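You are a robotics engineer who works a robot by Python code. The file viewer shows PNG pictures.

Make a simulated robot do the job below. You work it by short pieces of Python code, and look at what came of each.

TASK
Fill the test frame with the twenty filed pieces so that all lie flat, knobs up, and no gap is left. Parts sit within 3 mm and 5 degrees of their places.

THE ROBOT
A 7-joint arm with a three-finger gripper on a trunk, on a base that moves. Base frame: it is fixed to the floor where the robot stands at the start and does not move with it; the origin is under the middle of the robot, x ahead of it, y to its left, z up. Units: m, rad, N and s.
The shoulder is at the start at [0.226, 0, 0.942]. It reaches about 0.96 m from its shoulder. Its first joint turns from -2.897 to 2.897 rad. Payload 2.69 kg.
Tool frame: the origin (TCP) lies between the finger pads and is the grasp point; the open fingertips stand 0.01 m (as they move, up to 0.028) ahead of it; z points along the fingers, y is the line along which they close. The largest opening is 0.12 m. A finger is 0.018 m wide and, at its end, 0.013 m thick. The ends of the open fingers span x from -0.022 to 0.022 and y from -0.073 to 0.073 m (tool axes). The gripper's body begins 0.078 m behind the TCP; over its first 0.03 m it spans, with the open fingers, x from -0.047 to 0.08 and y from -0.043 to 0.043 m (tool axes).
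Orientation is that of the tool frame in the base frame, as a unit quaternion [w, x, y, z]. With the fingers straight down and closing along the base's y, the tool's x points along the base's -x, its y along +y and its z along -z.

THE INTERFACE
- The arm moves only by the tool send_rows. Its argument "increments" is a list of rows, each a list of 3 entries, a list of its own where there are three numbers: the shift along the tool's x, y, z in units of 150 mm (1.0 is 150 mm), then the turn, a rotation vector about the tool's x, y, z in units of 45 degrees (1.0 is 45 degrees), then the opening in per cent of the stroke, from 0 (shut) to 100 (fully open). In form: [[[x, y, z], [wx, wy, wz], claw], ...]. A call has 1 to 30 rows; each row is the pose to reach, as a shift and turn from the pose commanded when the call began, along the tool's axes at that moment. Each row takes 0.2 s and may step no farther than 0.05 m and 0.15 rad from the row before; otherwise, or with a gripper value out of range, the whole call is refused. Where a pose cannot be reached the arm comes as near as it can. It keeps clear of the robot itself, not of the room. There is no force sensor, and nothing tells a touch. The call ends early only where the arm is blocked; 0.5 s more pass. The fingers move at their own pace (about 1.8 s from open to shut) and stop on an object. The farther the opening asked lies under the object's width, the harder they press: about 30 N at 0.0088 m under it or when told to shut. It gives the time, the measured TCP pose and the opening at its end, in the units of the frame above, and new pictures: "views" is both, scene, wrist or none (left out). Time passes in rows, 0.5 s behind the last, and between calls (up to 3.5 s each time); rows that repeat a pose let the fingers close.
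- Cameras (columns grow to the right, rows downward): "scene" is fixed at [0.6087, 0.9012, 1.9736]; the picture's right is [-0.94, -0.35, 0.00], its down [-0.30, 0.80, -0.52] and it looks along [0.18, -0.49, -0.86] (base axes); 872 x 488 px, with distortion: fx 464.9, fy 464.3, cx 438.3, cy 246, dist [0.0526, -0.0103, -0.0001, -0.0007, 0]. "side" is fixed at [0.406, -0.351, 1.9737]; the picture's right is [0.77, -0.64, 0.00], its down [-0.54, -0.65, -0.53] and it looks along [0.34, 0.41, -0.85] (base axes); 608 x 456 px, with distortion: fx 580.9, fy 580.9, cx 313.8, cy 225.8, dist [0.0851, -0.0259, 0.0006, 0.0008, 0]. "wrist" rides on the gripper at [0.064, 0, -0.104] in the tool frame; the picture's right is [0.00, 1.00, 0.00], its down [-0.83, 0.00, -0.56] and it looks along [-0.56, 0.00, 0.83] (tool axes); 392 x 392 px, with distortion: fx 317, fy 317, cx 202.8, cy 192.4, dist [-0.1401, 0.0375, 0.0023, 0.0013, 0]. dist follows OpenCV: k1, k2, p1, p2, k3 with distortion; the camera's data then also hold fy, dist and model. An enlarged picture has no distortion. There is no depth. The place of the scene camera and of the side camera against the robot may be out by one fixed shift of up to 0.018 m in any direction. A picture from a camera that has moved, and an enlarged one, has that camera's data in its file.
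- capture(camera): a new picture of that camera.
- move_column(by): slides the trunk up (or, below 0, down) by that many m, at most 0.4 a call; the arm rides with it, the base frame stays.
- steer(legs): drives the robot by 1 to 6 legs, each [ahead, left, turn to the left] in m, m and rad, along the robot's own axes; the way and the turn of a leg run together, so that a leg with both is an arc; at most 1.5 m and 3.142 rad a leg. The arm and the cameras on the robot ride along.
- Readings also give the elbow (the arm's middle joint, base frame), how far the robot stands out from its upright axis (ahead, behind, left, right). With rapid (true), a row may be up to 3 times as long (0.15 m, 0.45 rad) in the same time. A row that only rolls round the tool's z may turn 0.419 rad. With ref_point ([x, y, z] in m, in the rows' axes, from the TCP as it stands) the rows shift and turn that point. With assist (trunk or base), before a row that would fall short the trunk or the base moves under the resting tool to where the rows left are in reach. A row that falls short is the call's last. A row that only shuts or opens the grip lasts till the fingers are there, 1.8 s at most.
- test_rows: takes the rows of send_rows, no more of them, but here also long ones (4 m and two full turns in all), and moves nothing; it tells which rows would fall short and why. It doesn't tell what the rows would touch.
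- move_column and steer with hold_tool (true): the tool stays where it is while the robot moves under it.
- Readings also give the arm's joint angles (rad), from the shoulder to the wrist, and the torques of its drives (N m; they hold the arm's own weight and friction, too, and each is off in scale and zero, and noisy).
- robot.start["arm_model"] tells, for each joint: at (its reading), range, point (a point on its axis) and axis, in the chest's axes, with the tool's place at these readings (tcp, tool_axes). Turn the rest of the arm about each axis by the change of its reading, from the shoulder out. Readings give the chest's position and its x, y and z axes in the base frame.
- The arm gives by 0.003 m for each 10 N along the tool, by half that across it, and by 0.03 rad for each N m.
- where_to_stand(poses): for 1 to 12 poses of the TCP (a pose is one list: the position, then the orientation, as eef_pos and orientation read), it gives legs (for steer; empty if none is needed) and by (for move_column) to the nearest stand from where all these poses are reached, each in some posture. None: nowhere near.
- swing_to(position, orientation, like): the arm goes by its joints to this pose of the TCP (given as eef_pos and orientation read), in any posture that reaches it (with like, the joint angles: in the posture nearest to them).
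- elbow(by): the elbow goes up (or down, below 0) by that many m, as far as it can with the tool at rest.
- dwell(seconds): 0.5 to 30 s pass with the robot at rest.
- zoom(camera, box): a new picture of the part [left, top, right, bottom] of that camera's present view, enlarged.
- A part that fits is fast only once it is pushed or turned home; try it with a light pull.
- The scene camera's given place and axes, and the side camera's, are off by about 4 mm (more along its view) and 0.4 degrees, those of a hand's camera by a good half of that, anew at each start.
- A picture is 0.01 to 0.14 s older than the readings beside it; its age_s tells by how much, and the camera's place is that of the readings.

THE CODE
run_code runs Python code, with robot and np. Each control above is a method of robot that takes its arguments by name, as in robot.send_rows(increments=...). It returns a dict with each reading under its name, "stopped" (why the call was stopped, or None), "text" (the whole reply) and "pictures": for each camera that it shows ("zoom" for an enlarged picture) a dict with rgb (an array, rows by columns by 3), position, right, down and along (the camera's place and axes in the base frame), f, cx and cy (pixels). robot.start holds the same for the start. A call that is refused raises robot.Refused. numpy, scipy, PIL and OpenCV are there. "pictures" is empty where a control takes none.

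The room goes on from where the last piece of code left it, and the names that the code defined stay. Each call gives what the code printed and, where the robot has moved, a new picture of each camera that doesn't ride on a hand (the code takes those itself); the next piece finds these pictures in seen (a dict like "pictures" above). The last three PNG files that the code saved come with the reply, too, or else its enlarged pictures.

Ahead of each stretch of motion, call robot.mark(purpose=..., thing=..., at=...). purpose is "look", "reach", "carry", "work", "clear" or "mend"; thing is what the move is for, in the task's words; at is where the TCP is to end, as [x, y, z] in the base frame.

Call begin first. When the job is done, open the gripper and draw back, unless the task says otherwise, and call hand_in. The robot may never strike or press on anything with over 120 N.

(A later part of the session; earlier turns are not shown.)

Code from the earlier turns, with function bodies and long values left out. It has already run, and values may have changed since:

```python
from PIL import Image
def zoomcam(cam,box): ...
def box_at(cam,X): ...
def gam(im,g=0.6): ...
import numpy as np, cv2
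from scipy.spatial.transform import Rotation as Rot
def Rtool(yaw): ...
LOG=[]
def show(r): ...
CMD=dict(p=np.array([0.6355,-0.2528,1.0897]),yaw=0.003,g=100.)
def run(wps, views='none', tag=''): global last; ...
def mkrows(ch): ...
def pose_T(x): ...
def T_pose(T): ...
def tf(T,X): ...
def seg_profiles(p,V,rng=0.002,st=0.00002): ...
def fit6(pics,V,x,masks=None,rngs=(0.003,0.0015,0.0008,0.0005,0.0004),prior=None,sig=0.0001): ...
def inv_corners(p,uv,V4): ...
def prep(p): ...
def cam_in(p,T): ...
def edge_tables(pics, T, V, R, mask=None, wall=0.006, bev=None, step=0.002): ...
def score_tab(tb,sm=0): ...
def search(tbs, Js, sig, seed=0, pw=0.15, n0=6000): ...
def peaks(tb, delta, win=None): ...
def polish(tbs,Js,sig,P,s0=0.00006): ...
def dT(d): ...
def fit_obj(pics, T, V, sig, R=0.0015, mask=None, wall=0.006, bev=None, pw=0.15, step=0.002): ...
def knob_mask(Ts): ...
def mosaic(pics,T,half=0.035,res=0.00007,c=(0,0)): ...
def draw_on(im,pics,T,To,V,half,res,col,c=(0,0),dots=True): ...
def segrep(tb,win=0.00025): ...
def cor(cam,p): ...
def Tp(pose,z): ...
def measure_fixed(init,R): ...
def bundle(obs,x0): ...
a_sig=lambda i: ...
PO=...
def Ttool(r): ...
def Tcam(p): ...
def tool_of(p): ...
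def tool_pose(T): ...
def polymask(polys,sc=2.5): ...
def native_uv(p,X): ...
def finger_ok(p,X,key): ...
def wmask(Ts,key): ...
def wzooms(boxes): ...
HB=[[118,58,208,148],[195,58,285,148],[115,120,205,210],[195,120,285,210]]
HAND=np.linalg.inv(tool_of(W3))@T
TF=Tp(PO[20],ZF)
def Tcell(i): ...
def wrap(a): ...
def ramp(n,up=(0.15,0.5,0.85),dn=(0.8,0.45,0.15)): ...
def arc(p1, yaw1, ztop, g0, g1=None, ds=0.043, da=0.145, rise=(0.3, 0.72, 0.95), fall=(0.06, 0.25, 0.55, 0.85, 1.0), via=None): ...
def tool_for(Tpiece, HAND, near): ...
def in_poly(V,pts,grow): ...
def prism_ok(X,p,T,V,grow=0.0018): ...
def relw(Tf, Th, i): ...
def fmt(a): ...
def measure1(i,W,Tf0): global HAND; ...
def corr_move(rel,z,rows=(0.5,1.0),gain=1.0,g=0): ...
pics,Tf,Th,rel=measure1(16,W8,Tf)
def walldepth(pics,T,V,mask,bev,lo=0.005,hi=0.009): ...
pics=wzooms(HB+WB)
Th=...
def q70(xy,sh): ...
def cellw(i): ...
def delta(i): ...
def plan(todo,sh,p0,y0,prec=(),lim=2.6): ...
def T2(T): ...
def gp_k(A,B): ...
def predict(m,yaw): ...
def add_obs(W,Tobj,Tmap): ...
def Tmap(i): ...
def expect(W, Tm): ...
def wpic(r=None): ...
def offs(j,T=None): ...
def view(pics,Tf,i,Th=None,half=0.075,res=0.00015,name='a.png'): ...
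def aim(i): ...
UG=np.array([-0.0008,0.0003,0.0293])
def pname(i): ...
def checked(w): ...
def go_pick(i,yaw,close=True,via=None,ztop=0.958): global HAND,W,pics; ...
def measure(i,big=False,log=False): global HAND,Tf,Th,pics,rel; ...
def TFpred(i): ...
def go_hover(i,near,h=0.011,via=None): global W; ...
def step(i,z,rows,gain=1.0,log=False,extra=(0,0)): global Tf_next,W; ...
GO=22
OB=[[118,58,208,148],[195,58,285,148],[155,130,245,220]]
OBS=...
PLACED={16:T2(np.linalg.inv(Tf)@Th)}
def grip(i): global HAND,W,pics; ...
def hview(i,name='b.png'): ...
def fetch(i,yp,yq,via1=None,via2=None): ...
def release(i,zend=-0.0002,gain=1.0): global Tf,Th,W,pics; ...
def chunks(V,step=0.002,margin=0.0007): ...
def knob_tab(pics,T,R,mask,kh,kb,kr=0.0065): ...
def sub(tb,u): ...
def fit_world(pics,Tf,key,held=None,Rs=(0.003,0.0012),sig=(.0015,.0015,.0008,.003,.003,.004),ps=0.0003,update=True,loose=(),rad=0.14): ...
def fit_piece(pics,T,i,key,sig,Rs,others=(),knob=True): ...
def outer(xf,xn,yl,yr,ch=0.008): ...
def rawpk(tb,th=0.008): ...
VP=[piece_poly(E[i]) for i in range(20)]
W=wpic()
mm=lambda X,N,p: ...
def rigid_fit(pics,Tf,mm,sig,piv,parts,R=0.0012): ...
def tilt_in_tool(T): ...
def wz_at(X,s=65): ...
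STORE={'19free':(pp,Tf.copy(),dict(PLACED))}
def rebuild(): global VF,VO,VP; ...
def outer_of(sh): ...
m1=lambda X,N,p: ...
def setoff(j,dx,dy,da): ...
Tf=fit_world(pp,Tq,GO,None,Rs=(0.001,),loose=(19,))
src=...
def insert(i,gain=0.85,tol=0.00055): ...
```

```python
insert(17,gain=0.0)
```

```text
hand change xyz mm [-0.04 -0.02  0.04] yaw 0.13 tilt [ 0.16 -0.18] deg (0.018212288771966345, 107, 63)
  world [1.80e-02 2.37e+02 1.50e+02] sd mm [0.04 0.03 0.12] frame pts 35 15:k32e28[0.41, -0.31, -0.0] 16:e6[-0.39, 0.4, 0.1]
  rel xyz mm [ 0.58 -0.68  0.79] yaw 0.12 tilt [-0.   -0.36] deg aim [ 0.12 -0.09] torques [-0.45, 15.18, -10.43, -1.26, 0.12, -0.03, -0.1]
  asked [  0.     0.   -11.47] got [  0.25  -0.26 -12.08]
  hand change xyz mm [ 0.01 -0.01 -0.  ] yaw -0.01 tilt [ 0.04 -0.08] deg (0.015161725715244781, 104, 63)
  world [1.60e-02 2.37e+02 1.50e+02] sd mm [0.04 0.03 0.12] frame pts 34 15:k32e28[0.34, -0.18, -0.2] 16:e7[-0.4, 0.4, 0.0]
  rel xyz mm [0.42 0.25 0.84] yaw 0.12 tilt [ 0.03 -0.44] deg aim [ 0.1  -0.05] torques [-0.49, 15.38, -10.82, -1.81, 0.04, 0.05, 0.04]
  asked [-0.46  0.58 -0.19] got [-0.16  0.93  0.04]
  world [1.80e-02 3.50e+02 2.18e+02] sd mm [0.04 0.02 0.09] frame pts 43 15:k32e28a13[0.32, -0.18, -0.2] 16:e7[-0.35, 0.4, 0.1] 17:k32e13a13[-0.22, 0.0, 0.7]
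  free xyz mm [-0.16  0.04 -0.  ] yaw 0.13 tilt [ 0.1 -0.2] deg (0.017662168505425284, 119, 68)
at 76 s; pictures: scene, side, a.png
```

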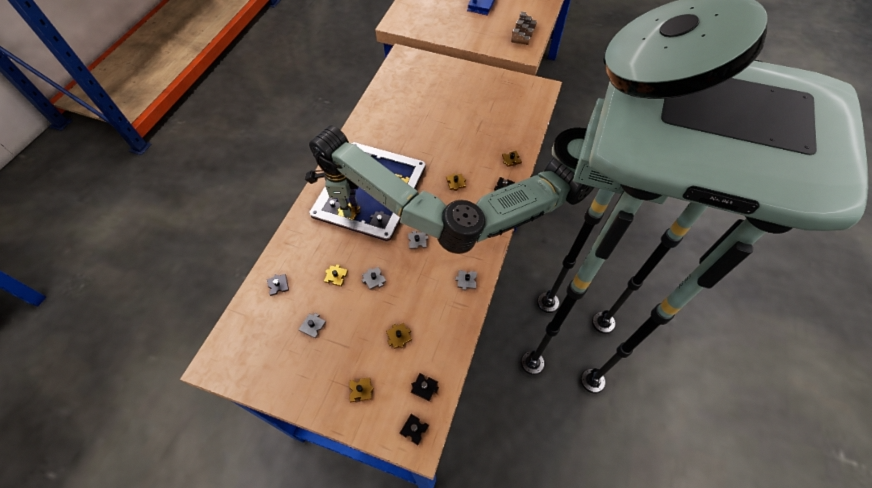

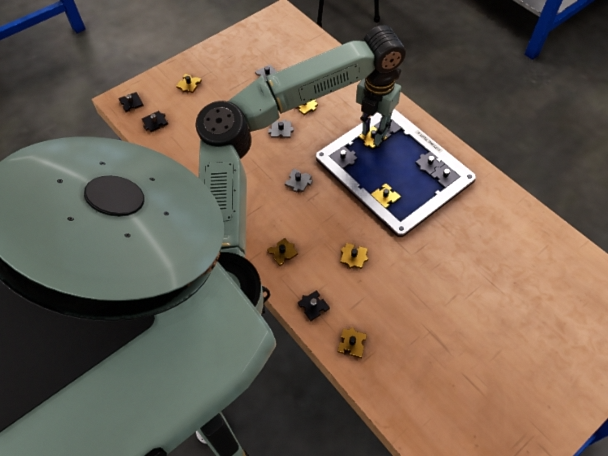

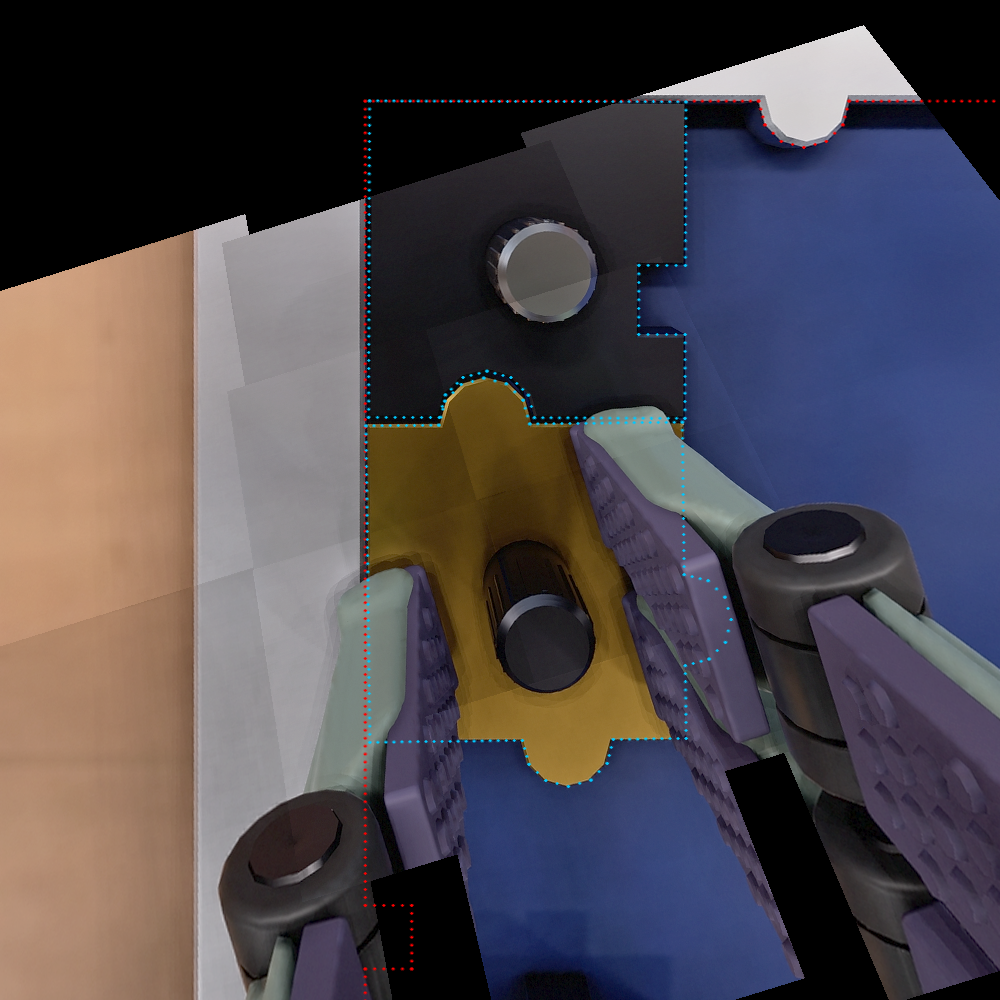

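```python
setoff(17,-0.18,0.02,0.15)
_release=release
def release(i,**k):
    _release(i,**k)
    T,Cv,st=fit_piece(pics,Tf@PLACED[i],i,GO,[.0002,.0002,.0001,.002,.002,.015],(0.001,0.0008),others=[Tf@T_ for j,T_ in PLACED.items() if j!=i])
    PLACED[i]=T2(np.linalg.inv(Tf)@T);print('  kept',offs(i),st)
    STORE[i]=(pics,Tf.copy(),dict(PLACED))
fetch(8,200,84)
```

```text
{'time_s': 78.5, 'eef_pos': [0.8956, 0.2875, 0.9181], 'orientation': [0.0, 0.985, 0.174, -0.002], 'grip_width': 0.0262, 'joint angles': [-1.655, 1.77, 1.354, 2.054, 1.292, 1.669, -0.78], 'elbow': [0.5613, 0.4072, 1.1102], 'robot x, y, heading': [0.3311, 0.0525, 0.001], 'chest position': [0.4544, 0.0505, 1.0322], 'stands out': [0.655, 0.306, 0.424, 0.306], 'stopped': None}
  map error [-3.43 -0.1  -0.18] -0.05 expected [-2.66  0.75  0.95] -0.26
  knob off middle [-1.02  0.53  1.13] (0.016561494692950027, 136, 78)
  grip 0.0117 in hand [-2.38  0.58 30.64] turned xyz mm [0.58 0.4  0.18] yaw -1.22 tilt [0.01 0.03] deg (0.01315727875060269, 116, 75) [0.05 0.03 0.11 2.71 2.17 1.17]
{'time_s': 84.1, 'eef_pos': [1.1613, 0.2163, 0.9367], 'orientation': [-0.001, -0.677, 0.736, 0.001], 'grip_width': 0.0117, 'joint angles': [-0.841, 1.749, 1.445, 1.138, 1.459, 1.761, 1.337], 'elbow': [0.8136, 0.2947, 1.0998], 'robot x, y, heading': [0.3311, 0.0525, 0.001], 'chest position': [0.4554, 0.0518, 1.0321], 'stands out': [0.88, 0.306, 0.306, 0.306], 'stopped': None}
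  hand change xyz mm [ 0.01 -0.04 -0.01] yaw -0.28 tilt [0.   0.09] deg (0.012678863201970779, 113, 74)
  world [2.60e-02 2.01e+02 1.43e+02] sd mm [0.04 0.1  0.12] frame pts 58 15:k18[0.37, 0.22, -0.2] 17:e33[-0.33, -0.01, -0.3]
  map error [-0.26  3.19 -0.87] 0.14 expected [ 0.72  2.9  -0.36] -0.28
  rel xyz mm [ 1.05 -0.27 12.5 ] yaw -0.70 tilt [-0.66 -0.05] deg aim [0.11 0.07] torques [-0.66, 16.16, -9.35, -0.78, 0.04, 0.09, 0.04]
at 84 s; pictures: scene, side, b.png, a.png
```

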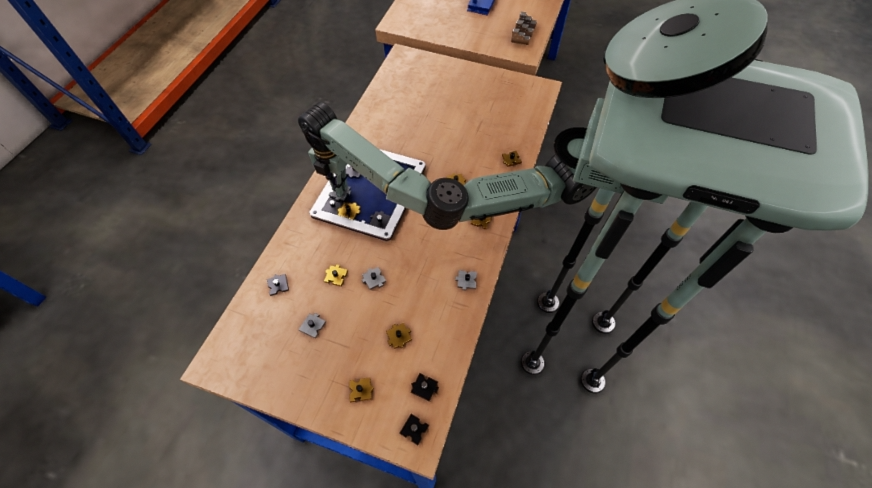

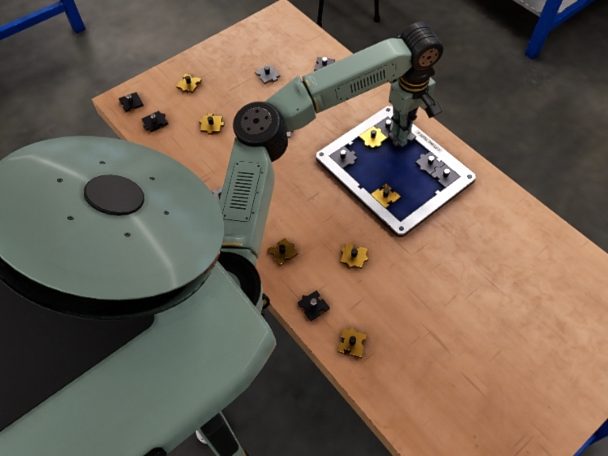

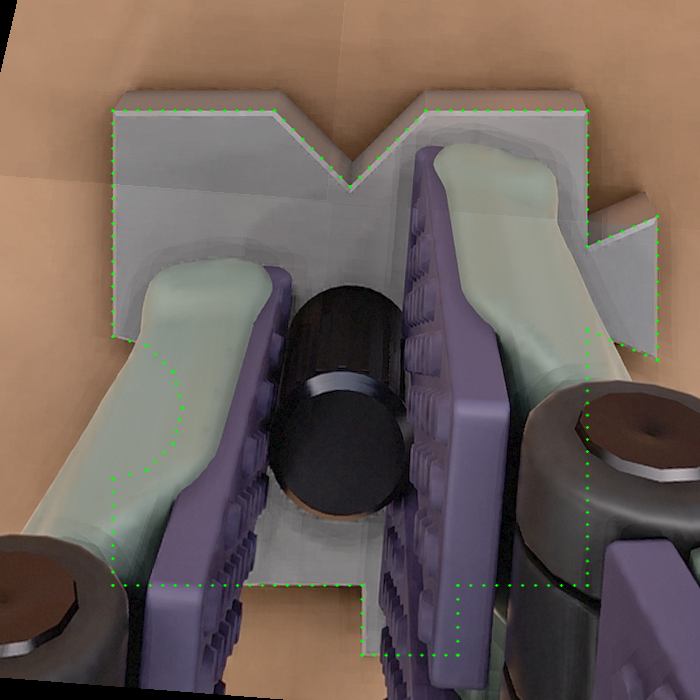

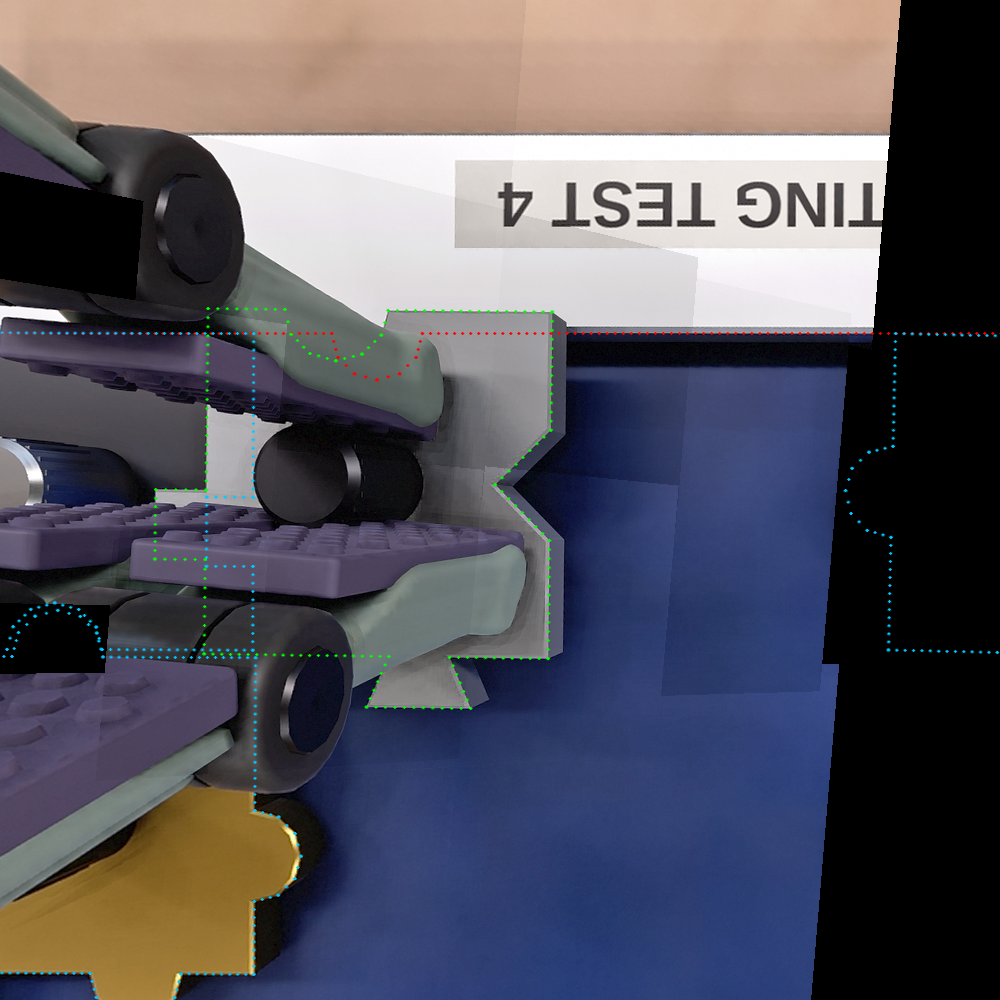

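```python
VL=np.array([[0.12152,-0.04205],[0.12152,0.04205],[0.10848,0.04205],[0.10848,-0.04205]])
src=open('lib5.py').read().replace("        for j in PL:\n            if np.linalg.norm(Ts[j]","        put((-1,'l'),edge_tables(pics,Tf,VL,R_,mk(),0.0,0.0,step=0.0015))\n        for j in PL:\n            if np.linalg.norm(Ts[j]")
src=src.replace("return {k:(v[u]","return {k:(v[u]")
open('lib5.py','w').write(src);exec(src)
setoff(15,0.34,-0.18,-0.2);setoff(17,-0.18,0.02,0.15)
Tf=fit_world(pics,Tf,0,(8,Th),Rs=(0.0015,0.001));rel=relw(Tf,Th,8);print(fmt(rel))
m0=wmask([Th],0);rawpk(edge_tables(pics,Tf,VL,0.001,m0,0.0,0.0),0.03)
if np.abs(rel[:2]).max()<0.0016: insert(8)
```

```text
world [3.50e-02 2.93e+02 2.32e+02] sd mm [0.04 0.07 0.11] frame pts 59 15:k18[0.36, -0.24, -0.2] 17:e33[-0.07, -0.08, 0.2]
xyz mm [ 1.32  0.28 10.87] yaw -0.42 tilt [0.05 0.26] deg
0 30 model [0. 0.] [(0.02, 0.089)]
1 6 model [0. 0.] [(-0.0, 0.139)]
2 30 model [0. 0.] [(-0.1, 0.113)]
  hand change xyz mm [0.01 0.01 0.01] yaw -0.00 tilt [ 0.02 -0.  ] deg (0.013885109146068959, 114, 74)
  world [3.60e-02 2.63e+02 2.22e+02] sd mm [0.04 0.07 0.11] frame pts 49 15:k13[0.34, -0.27, -0.2] 17:e34[-0.04, -0.12, 0.3]
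  rel xyz mm [ 0.45 -0.16  1.72] yaw 0.11 tilt [0.17 0.19] deg aim [ 0.11 -0.07] torques [0.53, 16.33, -9.62, -1.07, 0.1, 0.01, -0.03]
  asked [-1.03 -0.3  -9.47] got [-0.86 -0.44 -9.15]
  world [3.50e-02 4.32e+02 2.94e+02] sd mm [0.03 0.06 0.08] frame pts 54 8:k32e25a17[0.34, -0.32, 0.1] 15:k19a16[0.37, -0.19, -0.3] 17:e15[-0.1, -0.03, 0.2]
  free xyz mm [ 0.34 -0.28 -0.08] yaw 0.14 tilt [0.02 0.03] deg (0.016306249138646305, 134, 80)
  kept [0.34, -0.29, 0.1] (0.01594835488715533, 132, 80)
at 86 s; pictures: scene, side, a.png
```

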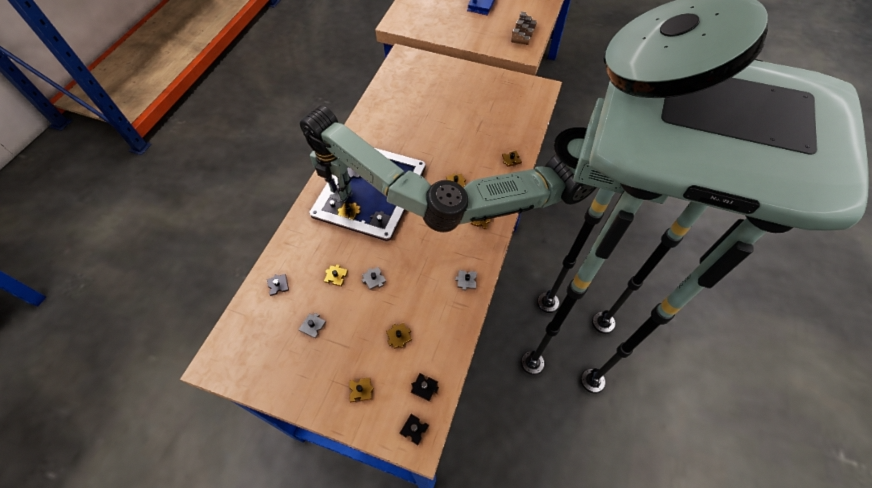

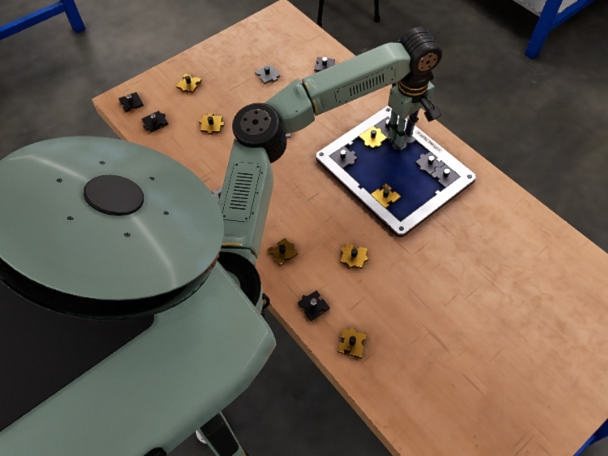

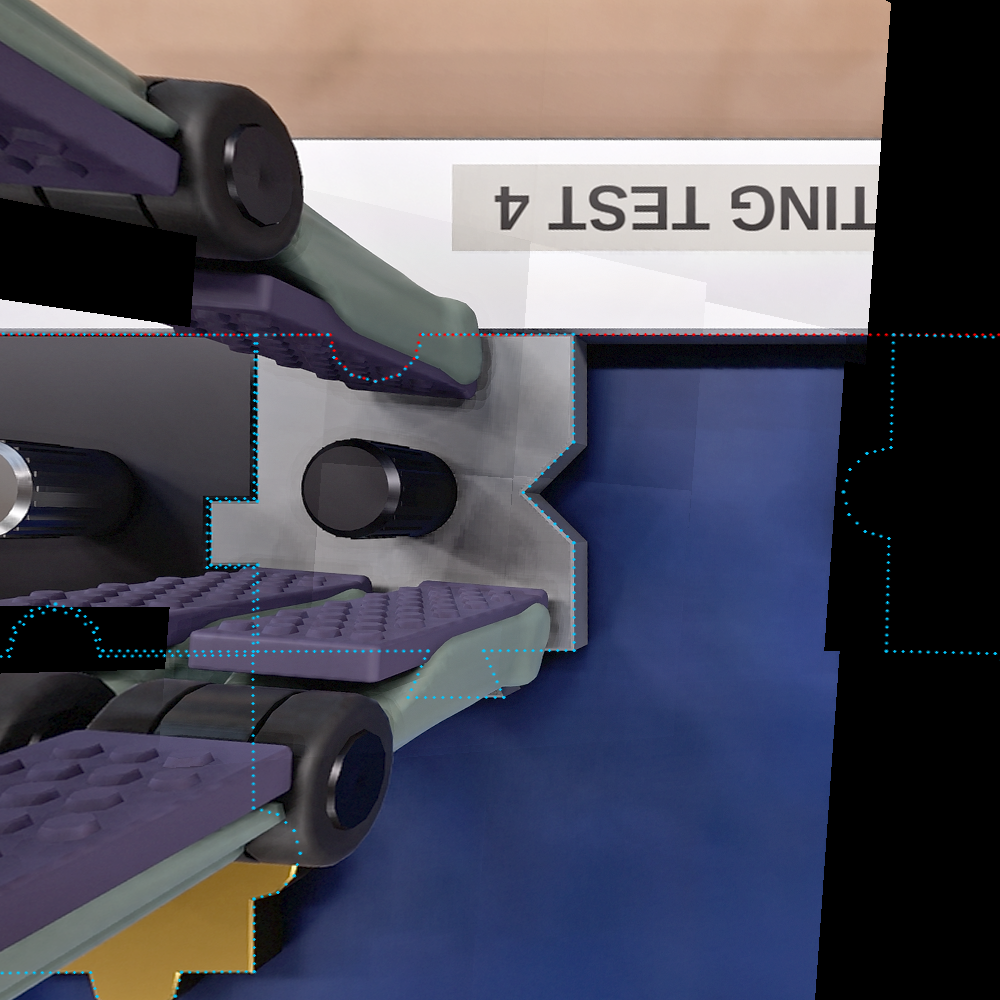

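```python
OBS.pop()
for k,v in STORE.items(): print(k,np.degrees((np.linalg.inv(tool_of(v[0][0]))@v[1])[:2,2]).round(2))
print('hand',np.degrees(HAND[:2,2]).round(2))
TILT=np.radians([-0.25,0.35])
_expect=expect
def expect(W,Tm):
    U=np.linalg.inv(tool_of(W))@_expect(W,Tm);z=U[:3,2];zt=np.r_[TILT,-np.sqrt(1-TILT@TILT)]
    U[:3,:3]=Rot.from_rotvec(np.cross(z,zt)).as_matrix()@U[:3,:3]
    return tool_of(W)@U
e,ey=predict(PO[9],np.radians(86));w=arc(Tmap(9)[:3,3]+e-Rtool(np.radians(86))@UG,np.radians(86),0.958,GO)
print(robot.test_rows(increments=mkrows(w))['text'])
fetch(9,86,252)
```

```text
19free [-0.05  0.47]
8 [-0.22  0.41]
hand [-0.27  0.19]
every row is in reach
{'time_s': 90.3, 'eef_pos': [0.7313, 0.3506, 0.9183], 'orientation': [-0.001, -0.684, 0.729, -0.001], 'grip_width': 0.0267, 'joint angles': [-2.084, 1.431, 1.121, 2.269, 1.381, 2.002, 1.443], 'elbow': [0.4061, 0.3819, 0.9962], 'robot x, y, heading': [0.3311, 0.0525, 0.001], 'chest position': [0.4546, 0.0512, 1.0308], 'stands out': [0.446, 0.306, 0.39, 0.306], 'stopped': None}
  map error [ 0.59  4.46 -0.62] -0.36 expected [-0.09  2.98  0.15] -0.23
  knob off middle [-1.53 -0.57  0.77] (0.016671076752455407, 133, 79)
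  grip 0.0111 in hand [-2.12  0.58 30.38] turned xyz mm [-1.03 -1.04  0.08] yaw 1.29 tilt [ 0.01 -0.05] deg (0.009110522580155789, 107, 65) [0.04 0.05 0.11 2.09 2.65 1.41]
{'time_s': 97.0, 'eef_pos': [1.0645, 0.1182, 0.9386], 'orientation': [-0.001, 0.816, 0.578, -0.002], 'grip_width': 0.0, 'joint angles': [-1.007, 1.892, 1.492, 1.677, 1.239, 1.613, -1.918], 'elbow': [0.7655, 0.322, 1.1493], 'robot x, y, heading': [0.3311, 0.0525, 0.001], 'chest position': [0.4547, 0.0512, 1.031], 'stands out': [0.787, 0.306, 0.344, 0.306], 'stopped': None}
  hand change xyz mm [-0.2   0.4   0.01] yaw 1.40 tilt [-0.02 -0.01] deg (0.04201314448897054, 7, 64)
  world [3.00e-02 3.86e+02 2.92e+02] sd mm [0.06 0.06 0.06] frame pts 95 13:k32e36[0.23, -0.11, -0.3] 18:e28a10[-0.41, -0.12, -0.3] 19:e35a10[-0.34, 0.58, -1.3]
  map error [-1.51 -0.38 -0.18] -0.26 expected [-1.8  -1.36 -0.07] -0.28
  rel xyz mm [ 0.15 -1.42 12.12] yaw 1.38 tilt [-0.09  0.37] deg aim [ 0.14 -0.06] torques [-0.03, 12.74, -10.18, -2.68, 0.13, -0.04, -0.07]
at 97 s; pictures: scene, side, b.png, a.png
```

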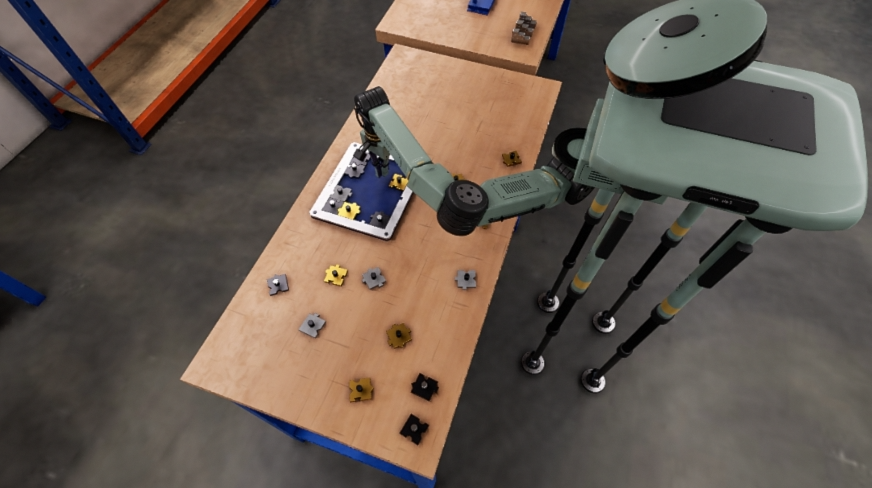

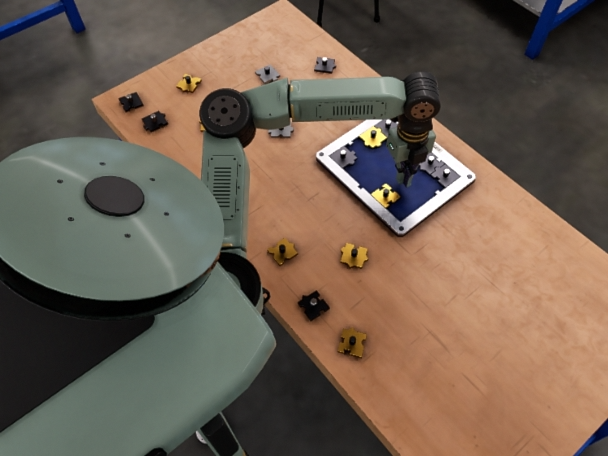

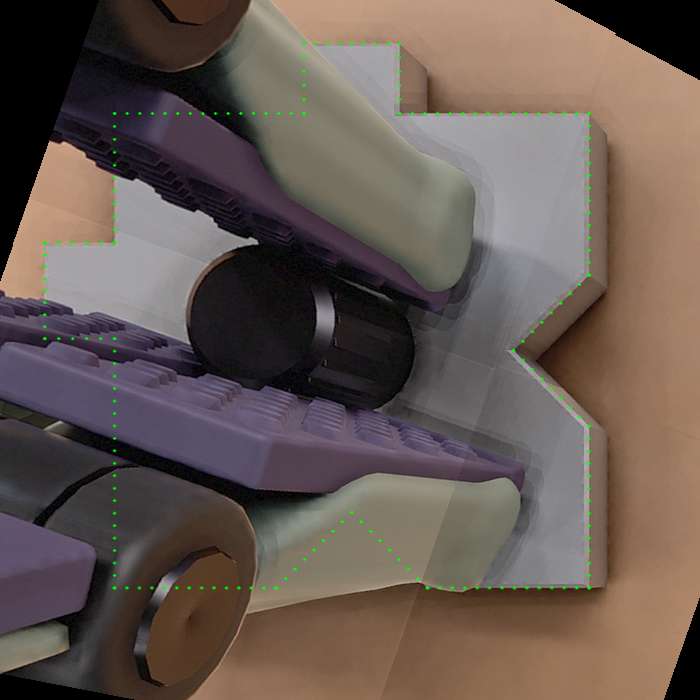

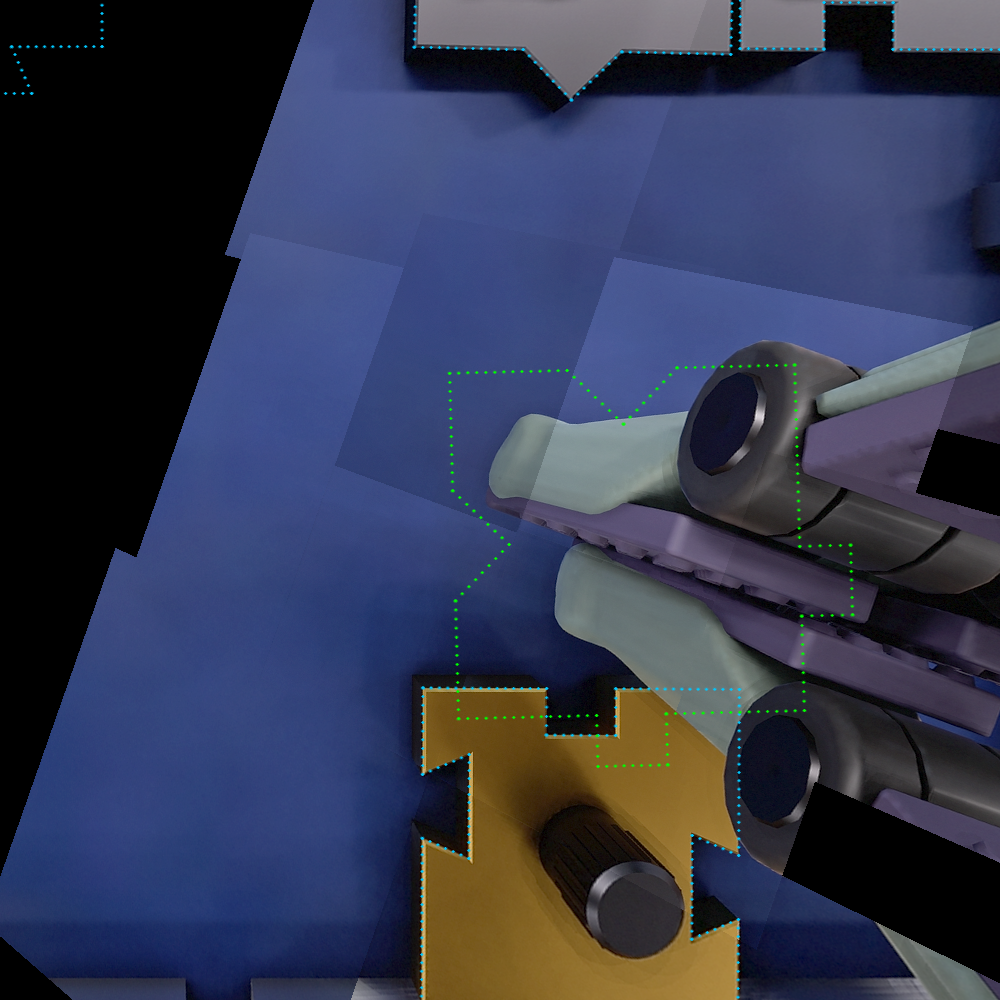

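```python
X9=Tmap(9)[:3,3]
zs_={c:cor(c,zoomcam(c,box_at(c,X9))) for c in ('side','scene')}
ims=[]
for c,z in zs_.items():
    im=gam(mosaic([z],Tmap(9),0.05,0.00015),0.7);draw_on(im,[z],Tmap(9),Tmap(9),VP[9],0.05,0.00015,(0,255,0));ims.append(im)
Image.fromarray(np.hstack(ims)).save('a.png')
for tag,c,r in LOG[-4:]: print(tag,r['time_s'],r['grip_width'],r['joint angles'],r['joint torques'],r['stopped'],r['text'][:200].replace('\n',' | '))
print([ (t,r['grip_width'],r['time_s']) for t,c,r in LOG if t.startswith(('close','reach'))])
```

```text
open8 85.9 0.0267 [-0.848, 1.735, 1.454, 1.155, 1.466, 1.745, 1.319] [-0.49, 16.09, -9.05, -0.96, 0.13, 0.03, -0.04] None time_s: 85.9 | eef_pos: [1.1618, 0.2163, 0.9259] | orientation: [0.0, -0.681, 0.733, 0.0] | grip_width: 0.0267 | joint angles: [-0.848, 1.735, 1.454, 1.155, 1.466, 1.745, 1.319] | joint torques: [-0.49, 16.09, 
reach9 90.3 0.0267 [-2.084, 1.431, 1.121, 2.269, 1.381, 2.002, 1.443] [0.31, 10.29, -8.32, -1.49, 0.02, 0.0, -0.11] None time_s: 90.3 | eef_pos: [0.7313, 0.3506, 0.9183] | orientation: [-0.001, -0.684, 0.729, -0.001] | grip_width: 0.0267 | joint angles: [-2.084, 1.431, 1.121, 2.269, 1.381, 2.002, 1.443] | joint torques: [0.31, 10
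close9 91.3 0.0111 [-2.08, 1.433, 1.124, 2.262, 1.382, 2.002, 1.447] [-0.35, 9.87, -8.54, -1.32, 0.12, 0.06, -0.05] None time_s: 91.3 | eef_pos: [0.7324, 0.3525, 0.9165] | orientation: [-0.001, -0.684, 0.729, -0.001] | grip_width: 0.0111 | joint angles: [-2.08, 1.433, 1.124, 2.262, 1.382, 2.002, 1.447] | joint torques: [-0.35, 9.
hover9 97.0 0.0 [-1.007, 1.892, 1.492, 1.677, 1.239, 1.613, -1.918] [-0.03, 12.74, -10.18, -2.68, 0.13, -0.04, -0.07] None time_s: 97.0 | eef_pos: [1.0645, 0.1182, 0.9386] | orientation: [-0.001, 0.816, 0.578, -0.002] | grip_width: 0.0 | joint angles: [-1.007, 1.892, 1.492, 1.677, 1.239, 1.613, -1.918] | joint torques: [-0.03, 12.7
[('reach15', 0.0266, 22.2), ('close15', 0.0121, 23.1), ('reach18', 0.0268, 34.1), ('close18', 0.0123, 35.1), ('reach19', 0.0263, 46.9), ('close19', 0.0117, 47.9), ('reach13', 0.0269, 56.7), ('close13', 0.0111, 57.6), ('reach17', 0.0264, 67.3), ('close17', 0.0118, 68.0), ('reach8', 0.0262, 78.5), ('close8', 0.0117, 79.5), ('reach9', 0.0267, 90.3), ('close9', 0.0111, 91.3)]
at 97 s; pictures: a.png
```

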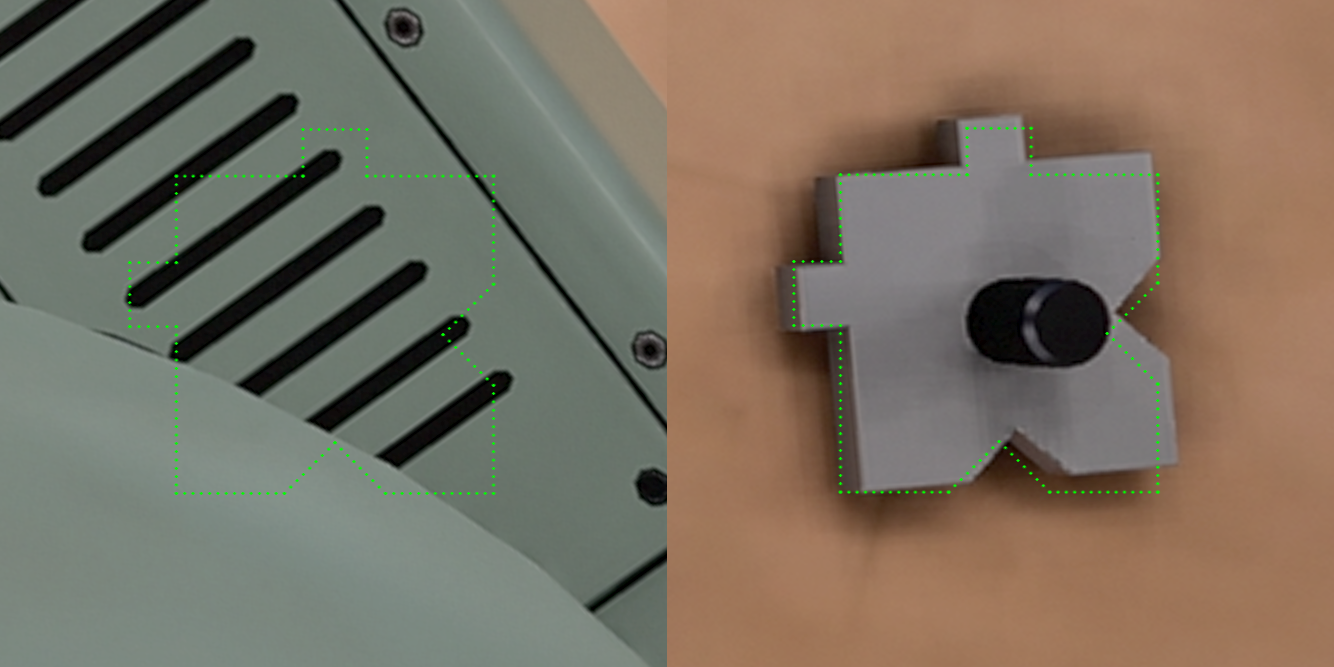

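```python
T=Tmap(9)@pose_T([0.0015,-0.0008,0,0.075,0,0])
for R_ in (0.002,0.001): T,Cv,st,tb=fit_obj([zs_['scene']],T,VP[9],[.002,.002,1e-5,1e-5,1e-5,.03],R=R_,mask=knob_mask([T]),wall=0.0072)
print(PO[9],T_pose(T)[[0,1,3]],st);PO[9]=T_pose(T)[[0,1,3]]
UG[:]=[-0.0019,0.0005,0.0279]
def go_pick(i,yaw,via=None,ztop=0.958,purpose='reach'):
    global HAND,W,pics
    e,ey=predict(PO[i],yaw);p1=Tmap(i)[:3,3]+e-Rtool(yaw)@UG
    w=checked(arc(p1,yaw,ztop,GO,via=via,rise=(0.35,0.8,1.0),fall=(0.05,0.2,0.5,0.85,1.0)))
    robot.mark(purpose=purpose,thing=pname(i),at=p1.round(4).tolist())
    r=run(w,views='wrist',tag='reach%d'%i);W=wpic(r);show(r)
    pics=wzooms(OB);T,Cv,st=fit_piece(pics,expect(W,Tmap(i)),i,GO,[.002,.002,.001,.004,.004,.015],(0.004,0.0015,0.0008))
    add_obs(W,T,Tmap(i));U=np.linalg.inv(tool_of(W))@T;print('  knob off middle',((U[:3,3]-UG)*1e3).round(2),st)
    HAND=U;d=U[:3,3]-UG
    return abs(d[0])<0.003 and abs(d[1])<0.003 and abs(d[2])<0.0018 and st[0]<0.05 and st[1]>30
ok=go_pick(9,np.radians(252),purpose='mend')
if ok:
    ok=grip(9);hview(9)
    if ok:
        robot.mark(purpose='carry',thing=pname(9),at=(cellw(9)+[0,0,0.028]).round(4).tolist())
        p=CMD['p'].copy();r=run([(p+[0,0,0.004],CMD['yaw'],0),(p+[0,0,0.012],CMD['yaw'],0)],views='wrist',tag='lift9');W=wpic(r);show(r)
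        pics=wzooms(HB);T,Cv,st=fit_piece(pics,tool_of(W)@HAND,9,0,[.0006,.0006,.001,.006,.006,.03],(0.003,0.0012,0.0008))
        H=np.linalg.inv(tool_of(W))@T;print(fmt(T_pose(np.linalg.inv(HAND)@H)),st);HAND=H;hview(9,'c.png')
```

```text
[0.73101512 0.34955092 0.25779243] [0.73315684 0.34888643 0.34317189] (0.05741905533329425, 97, 100)
{'time_s': 101.3, 'eef_pos': [0.7313, 0.3514, 0.916], 'orientation': [0.0, 0.808, 0.589, -0.001], 'grip_width': 0.026, 'joint angles': [-2.082, 1.428, 1.134, 2.271, 1.391, 1.998, -1.452], 'elbow': [0.4079, 0.3781, 0.9976], 'robot x, y, heading': [0.3311, 0.0525, 0.001], 'chest position': [0.4546, 0.0494, 1.035], 'stands out': [0.452, 0.306, 0.389, 0.306], 'stopped': None}
  map error [-1.82  0.28 -1.59] -0.29 expected [-1.46 -0.2  -0.48] -0.24
  knob off middle [ 0.35 -0.49  1.11] (0.01696077281656416, 135, 81)
  grip 0.0115 in hand [-2.    0.57 28.11] turned xyz mm [ 0.18 -0.69  0.9 ] yaw 0.78 tilt [0.04 0.  ] deg (0.012712321781803239, 122, 71) [0.03 0.03 0.1  2.54 2.38 1.17]
{'time_s': 103.1, 'eef_pos': [0.7316, 0.3505, 0.9273], 'orientation': [-0.001, 0.808, 0.589, 0.0], 'grip_width': 0.0115, 'joint angles': [-2.077, 1.445, 1.11, 2.264, 1.363, 2.005, -1.457], 'elbow': [0.4076, 0.3814, 1.0074], 'robot x, y, heading': [0.3311, 0.0525, 0.001], 'chest position': [0.4548, 0.0496, 1.0348], 'stands out': [0.451, 0.306, 0.391, 0.306], 'stopped': None}
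xyz mm [ 0.01  0.01 -0.02] yaw 0.22 tilt [ 0.03 -0.02] deg (0.014086492145408962, 121, 71)
at 103 s; pictures: scene, side, b.png, c.png
```

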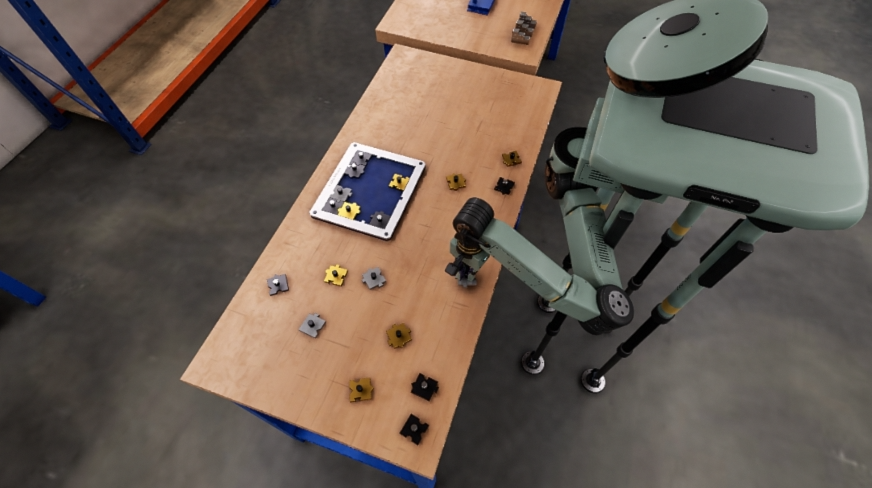

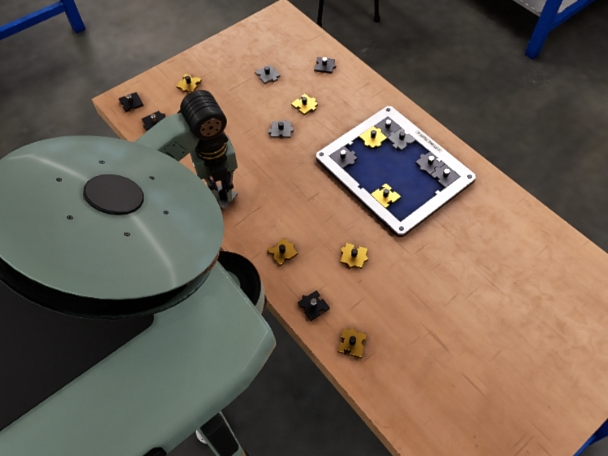

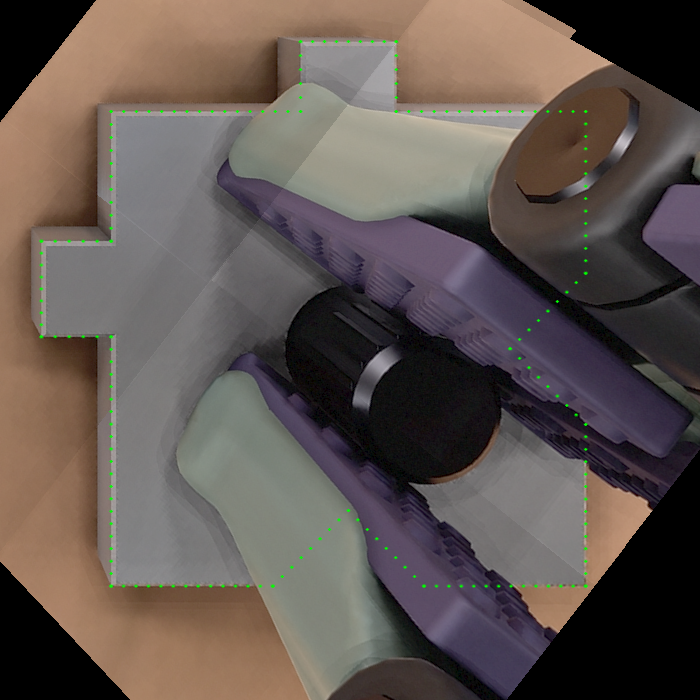

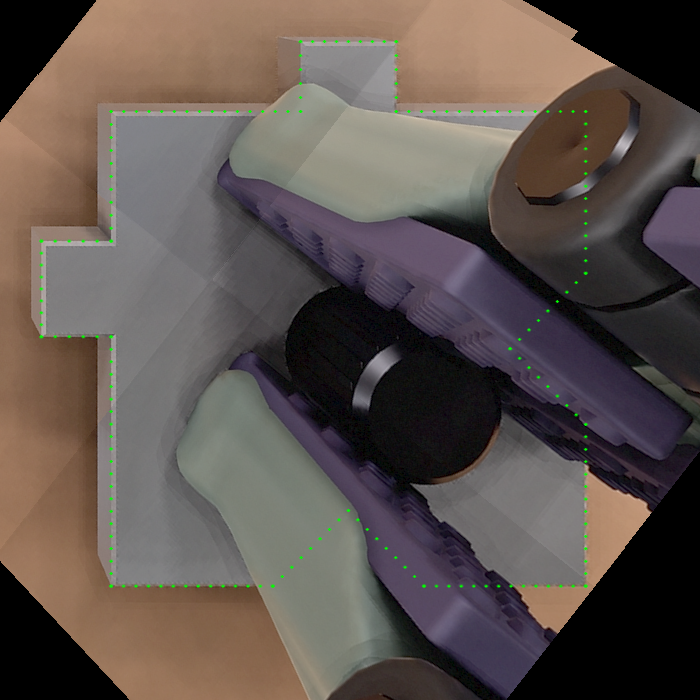

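```python
def arc(p1,yaw1,ztop,g0,g1=None,ds=0.043,da=0.145,rise=(0.3,0.72,0.95),fall=(0.06,0.25,0.55,0.85,1.0),via=None):
    p0=CMD['p'];y0=CMD['yaw'];p1=np.array(p1,float);g1=g0 if g1 is None else g1
    ctl=(p0[:2]+p1[:2])/2 if via is None else np.array(via)
    tt=np.linspace(0,1,200)[:,None];cur=(1-tt)**2*p0[:2]+2*tt*(1-tt)*ctl+tt**2*p1[:2]
    sl=np.r_[0,np.cumsum(np.linalg.norm(np.diff(cur,axis=0),axis=1))]
    n=5
    while True:
        v=ramp(n);v/=v.sum()
        if v.max()*sl[-1]<=ds and (v.max()*abs(yaw1-y0)<=da or n>=26): break
        n+=1
    vy=v
    if v.max()*abs(yaw1-y0)>0.149:
        vy=ramp(n,(0.45,0.9),(0.8,0.35));vy/=vy.sum()
    u=np.r_[0,np.cumsum(v),1,1,1];uy=np.r_[0,np.cumsum(vy),1,1,1];N=len(u);z=np.full(N,ztop,float)
    for j,a in enumerate(rise): z[j]=p0[2]+(ztop-p0[2])*a
    for j,a in enumerate(fall): z[N-len(fall)+j]=ztop+(p1[2]-ztop)*a
    return [(np.r_[np.interp(u[j]*sl[-1],sl,cur[:,0]),np.interp(u[j]*sl[-1],sl,cur[:,1]),z[j]],y0+(yaw1-y0)*uy[j],g0 if j<3 else g1) for j in range(N)]
def go_hover(i,near,h=0.012,via=None):
    global W
    Tt=TF@Tcell(i);_,y=tool_for(Tt,HAND,near);e,ey=predict(Tt[:3,3],y)
    a=T_pose(Tt);a[:3]+=e;a[:2]+=aim(i);a[3]+=ey;p1,y1=tool_for(pose_T(a),HAND,near)
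    w=checked(arc(p1+[0,0,h],y1,0.966,0,via=via,rise=(0.2,0.62,0.92),fall=(0.04,0.2,0.5,0.85,1.0)))
    robot.mark(purpose='carry',thing=pname(i),at=p1.round(4).tolist())
    r=run(w,views='wrist',tag='hover%d'%i);W=wpic(r);show(r)
    if r['grip_width']<0.009: raise RuntimeError('piece lost')
    return measure(i,big=True,log=True)
go_hover(9,np.radians(48));view(pics,Tf,9,Th)
```

```text
{'time_s': 109.5, 'eef_pos': [1.0665, 0.1194, 0.935], 'orientation': [-0.001, -0.437, 0.899, 0.0], 'grip_width': 0.0115, 'joint angles': [-0.99, 1.789, 1.412, 1.669, 1.333, 1.707, 1.527], 'elbow': [0.7741, 0.3275, 1.1151], 'robot x, y, heading': [0.3311, 0.0525, 0.001], 'chest position': [0.455, 0.0506, 1.0316], 'stands out': [0.79, 0.306, 0.344, 0.306], 'stopped': None}
  hand change xyz mm [ 0.02 -0.    0.02] yaw 0.15 tilt [ 0.09 -0.07] deg (0.015781787089995572, 123, 72)
  world [3.20e-02 4.83e+02 3.68e+02] sd mm [0.03 0.03 0.05] frame pts 108 13:k32e79[0.25, -0.17, -0.1] 16:e17[-0.38, 0.56, -0.0] 18:k13e28a22[-0.36, -0.25, -0.3] 19:k32e11a22[-0.3, 0.5, -1.3]
  map error [-0.26  2.35  0.06] -0.26 expected [ 1.5   2.59 -0.09] -0.28
  rel xyz mm [ 1.92  0.11 11.86] yaw 0.13 tilt [-0.13  0.39] deg aim [ 0.15 -0.1 ] torques [0.57, 12.97, -10.76, -1.91, -0.05, 0.11, -0.05]
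at 109 s; pictures: scene, side, a.png
```

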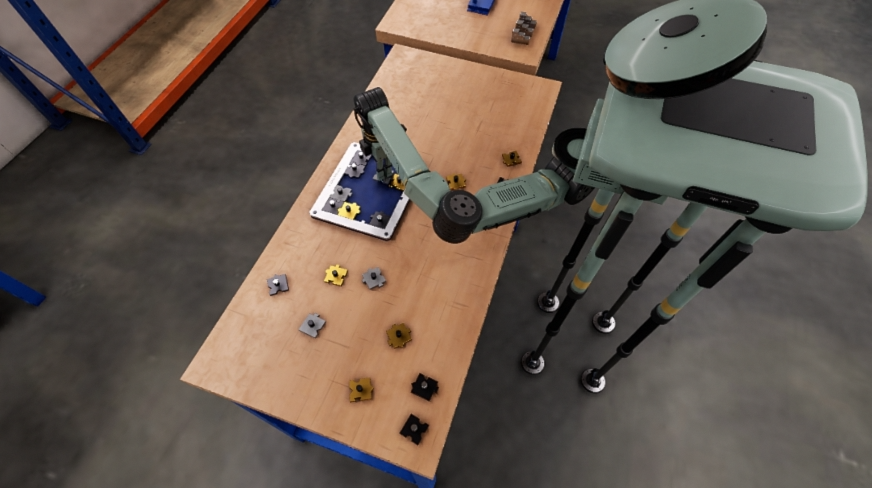

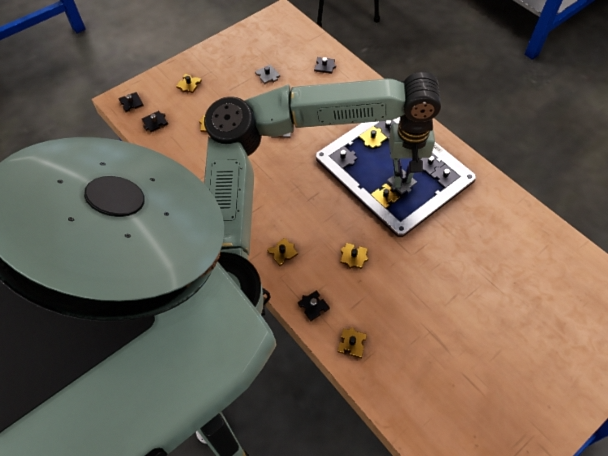

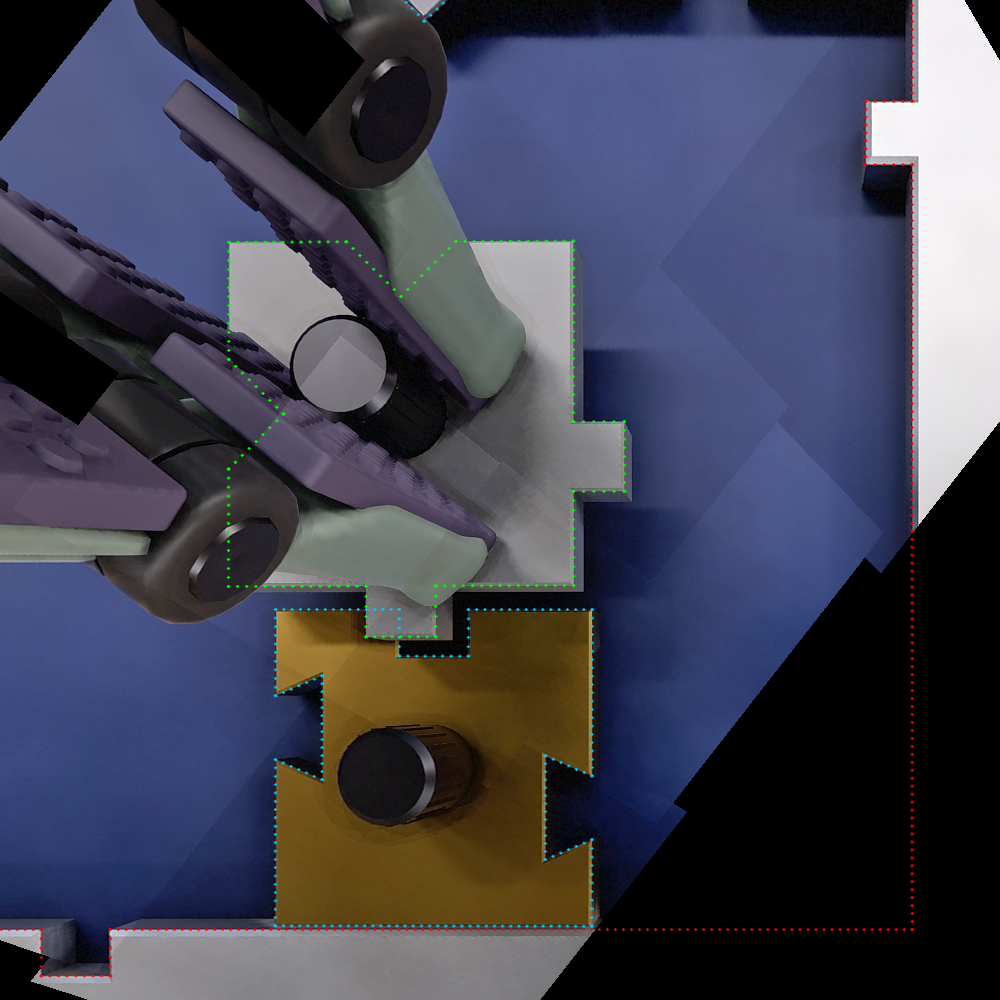

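```python
insert(9,gain=0.9)
```

```text
hand change xyz mm [ 0. -0.  0.] yaw -0.00 tilt [ 0.01 -0.  ] deg (0.015427621506912554, 123, 72)
  world [3.40e-02 3.74e+02 2.85e+02] sd mm [0.04 0.03 0.08] frame pts 100 13:k32e56[-0.06, -0.72, -0.4] 16:e6[-0.26, 0.57, 0.1] 18:e24a22[-0.14, -0.33, -0.2] 19:k8e15a22[-0.22, 0.6, -1.2]
  rel xyz mm [-0.2  -0.89  1.99] yaw 0.05 tilt [-0.4   0.59] deg aim [-0.04 -0.43] torques [-0.73, 12.85, -10.62, -2.08, 0.03, 0.13, 0.04]
  asked [ -1.59  -0.2  -10.46] got [-2.12 -1.   -9.87]
  world [3.20e-02 4.45e+02 3.62e+02] sd mm [0.03 0.03 0.06] frame pts 98 9:k32e48a7[0.98, -2.55, -1.2] 13:k32e53a7[-0.18, -0.88, -0.3] 16:e6[-0.35, 0.41, 0.0] 18:e24a22[-0.36, -0.4, -0.2] 19:k6e5a22[-0.36, 0.57, -1.3]
  free xyz mm [ 1.48 -2.43  0.16] yaw -1.96 tilt [-0.33  0.56] deg (0.026765512472713596, 68, 87)
  kept [1.35, -2.37, -2.1] (0.02946507741246988, 66, 88)
at 112 s; pictures: scene, side, a.png
```

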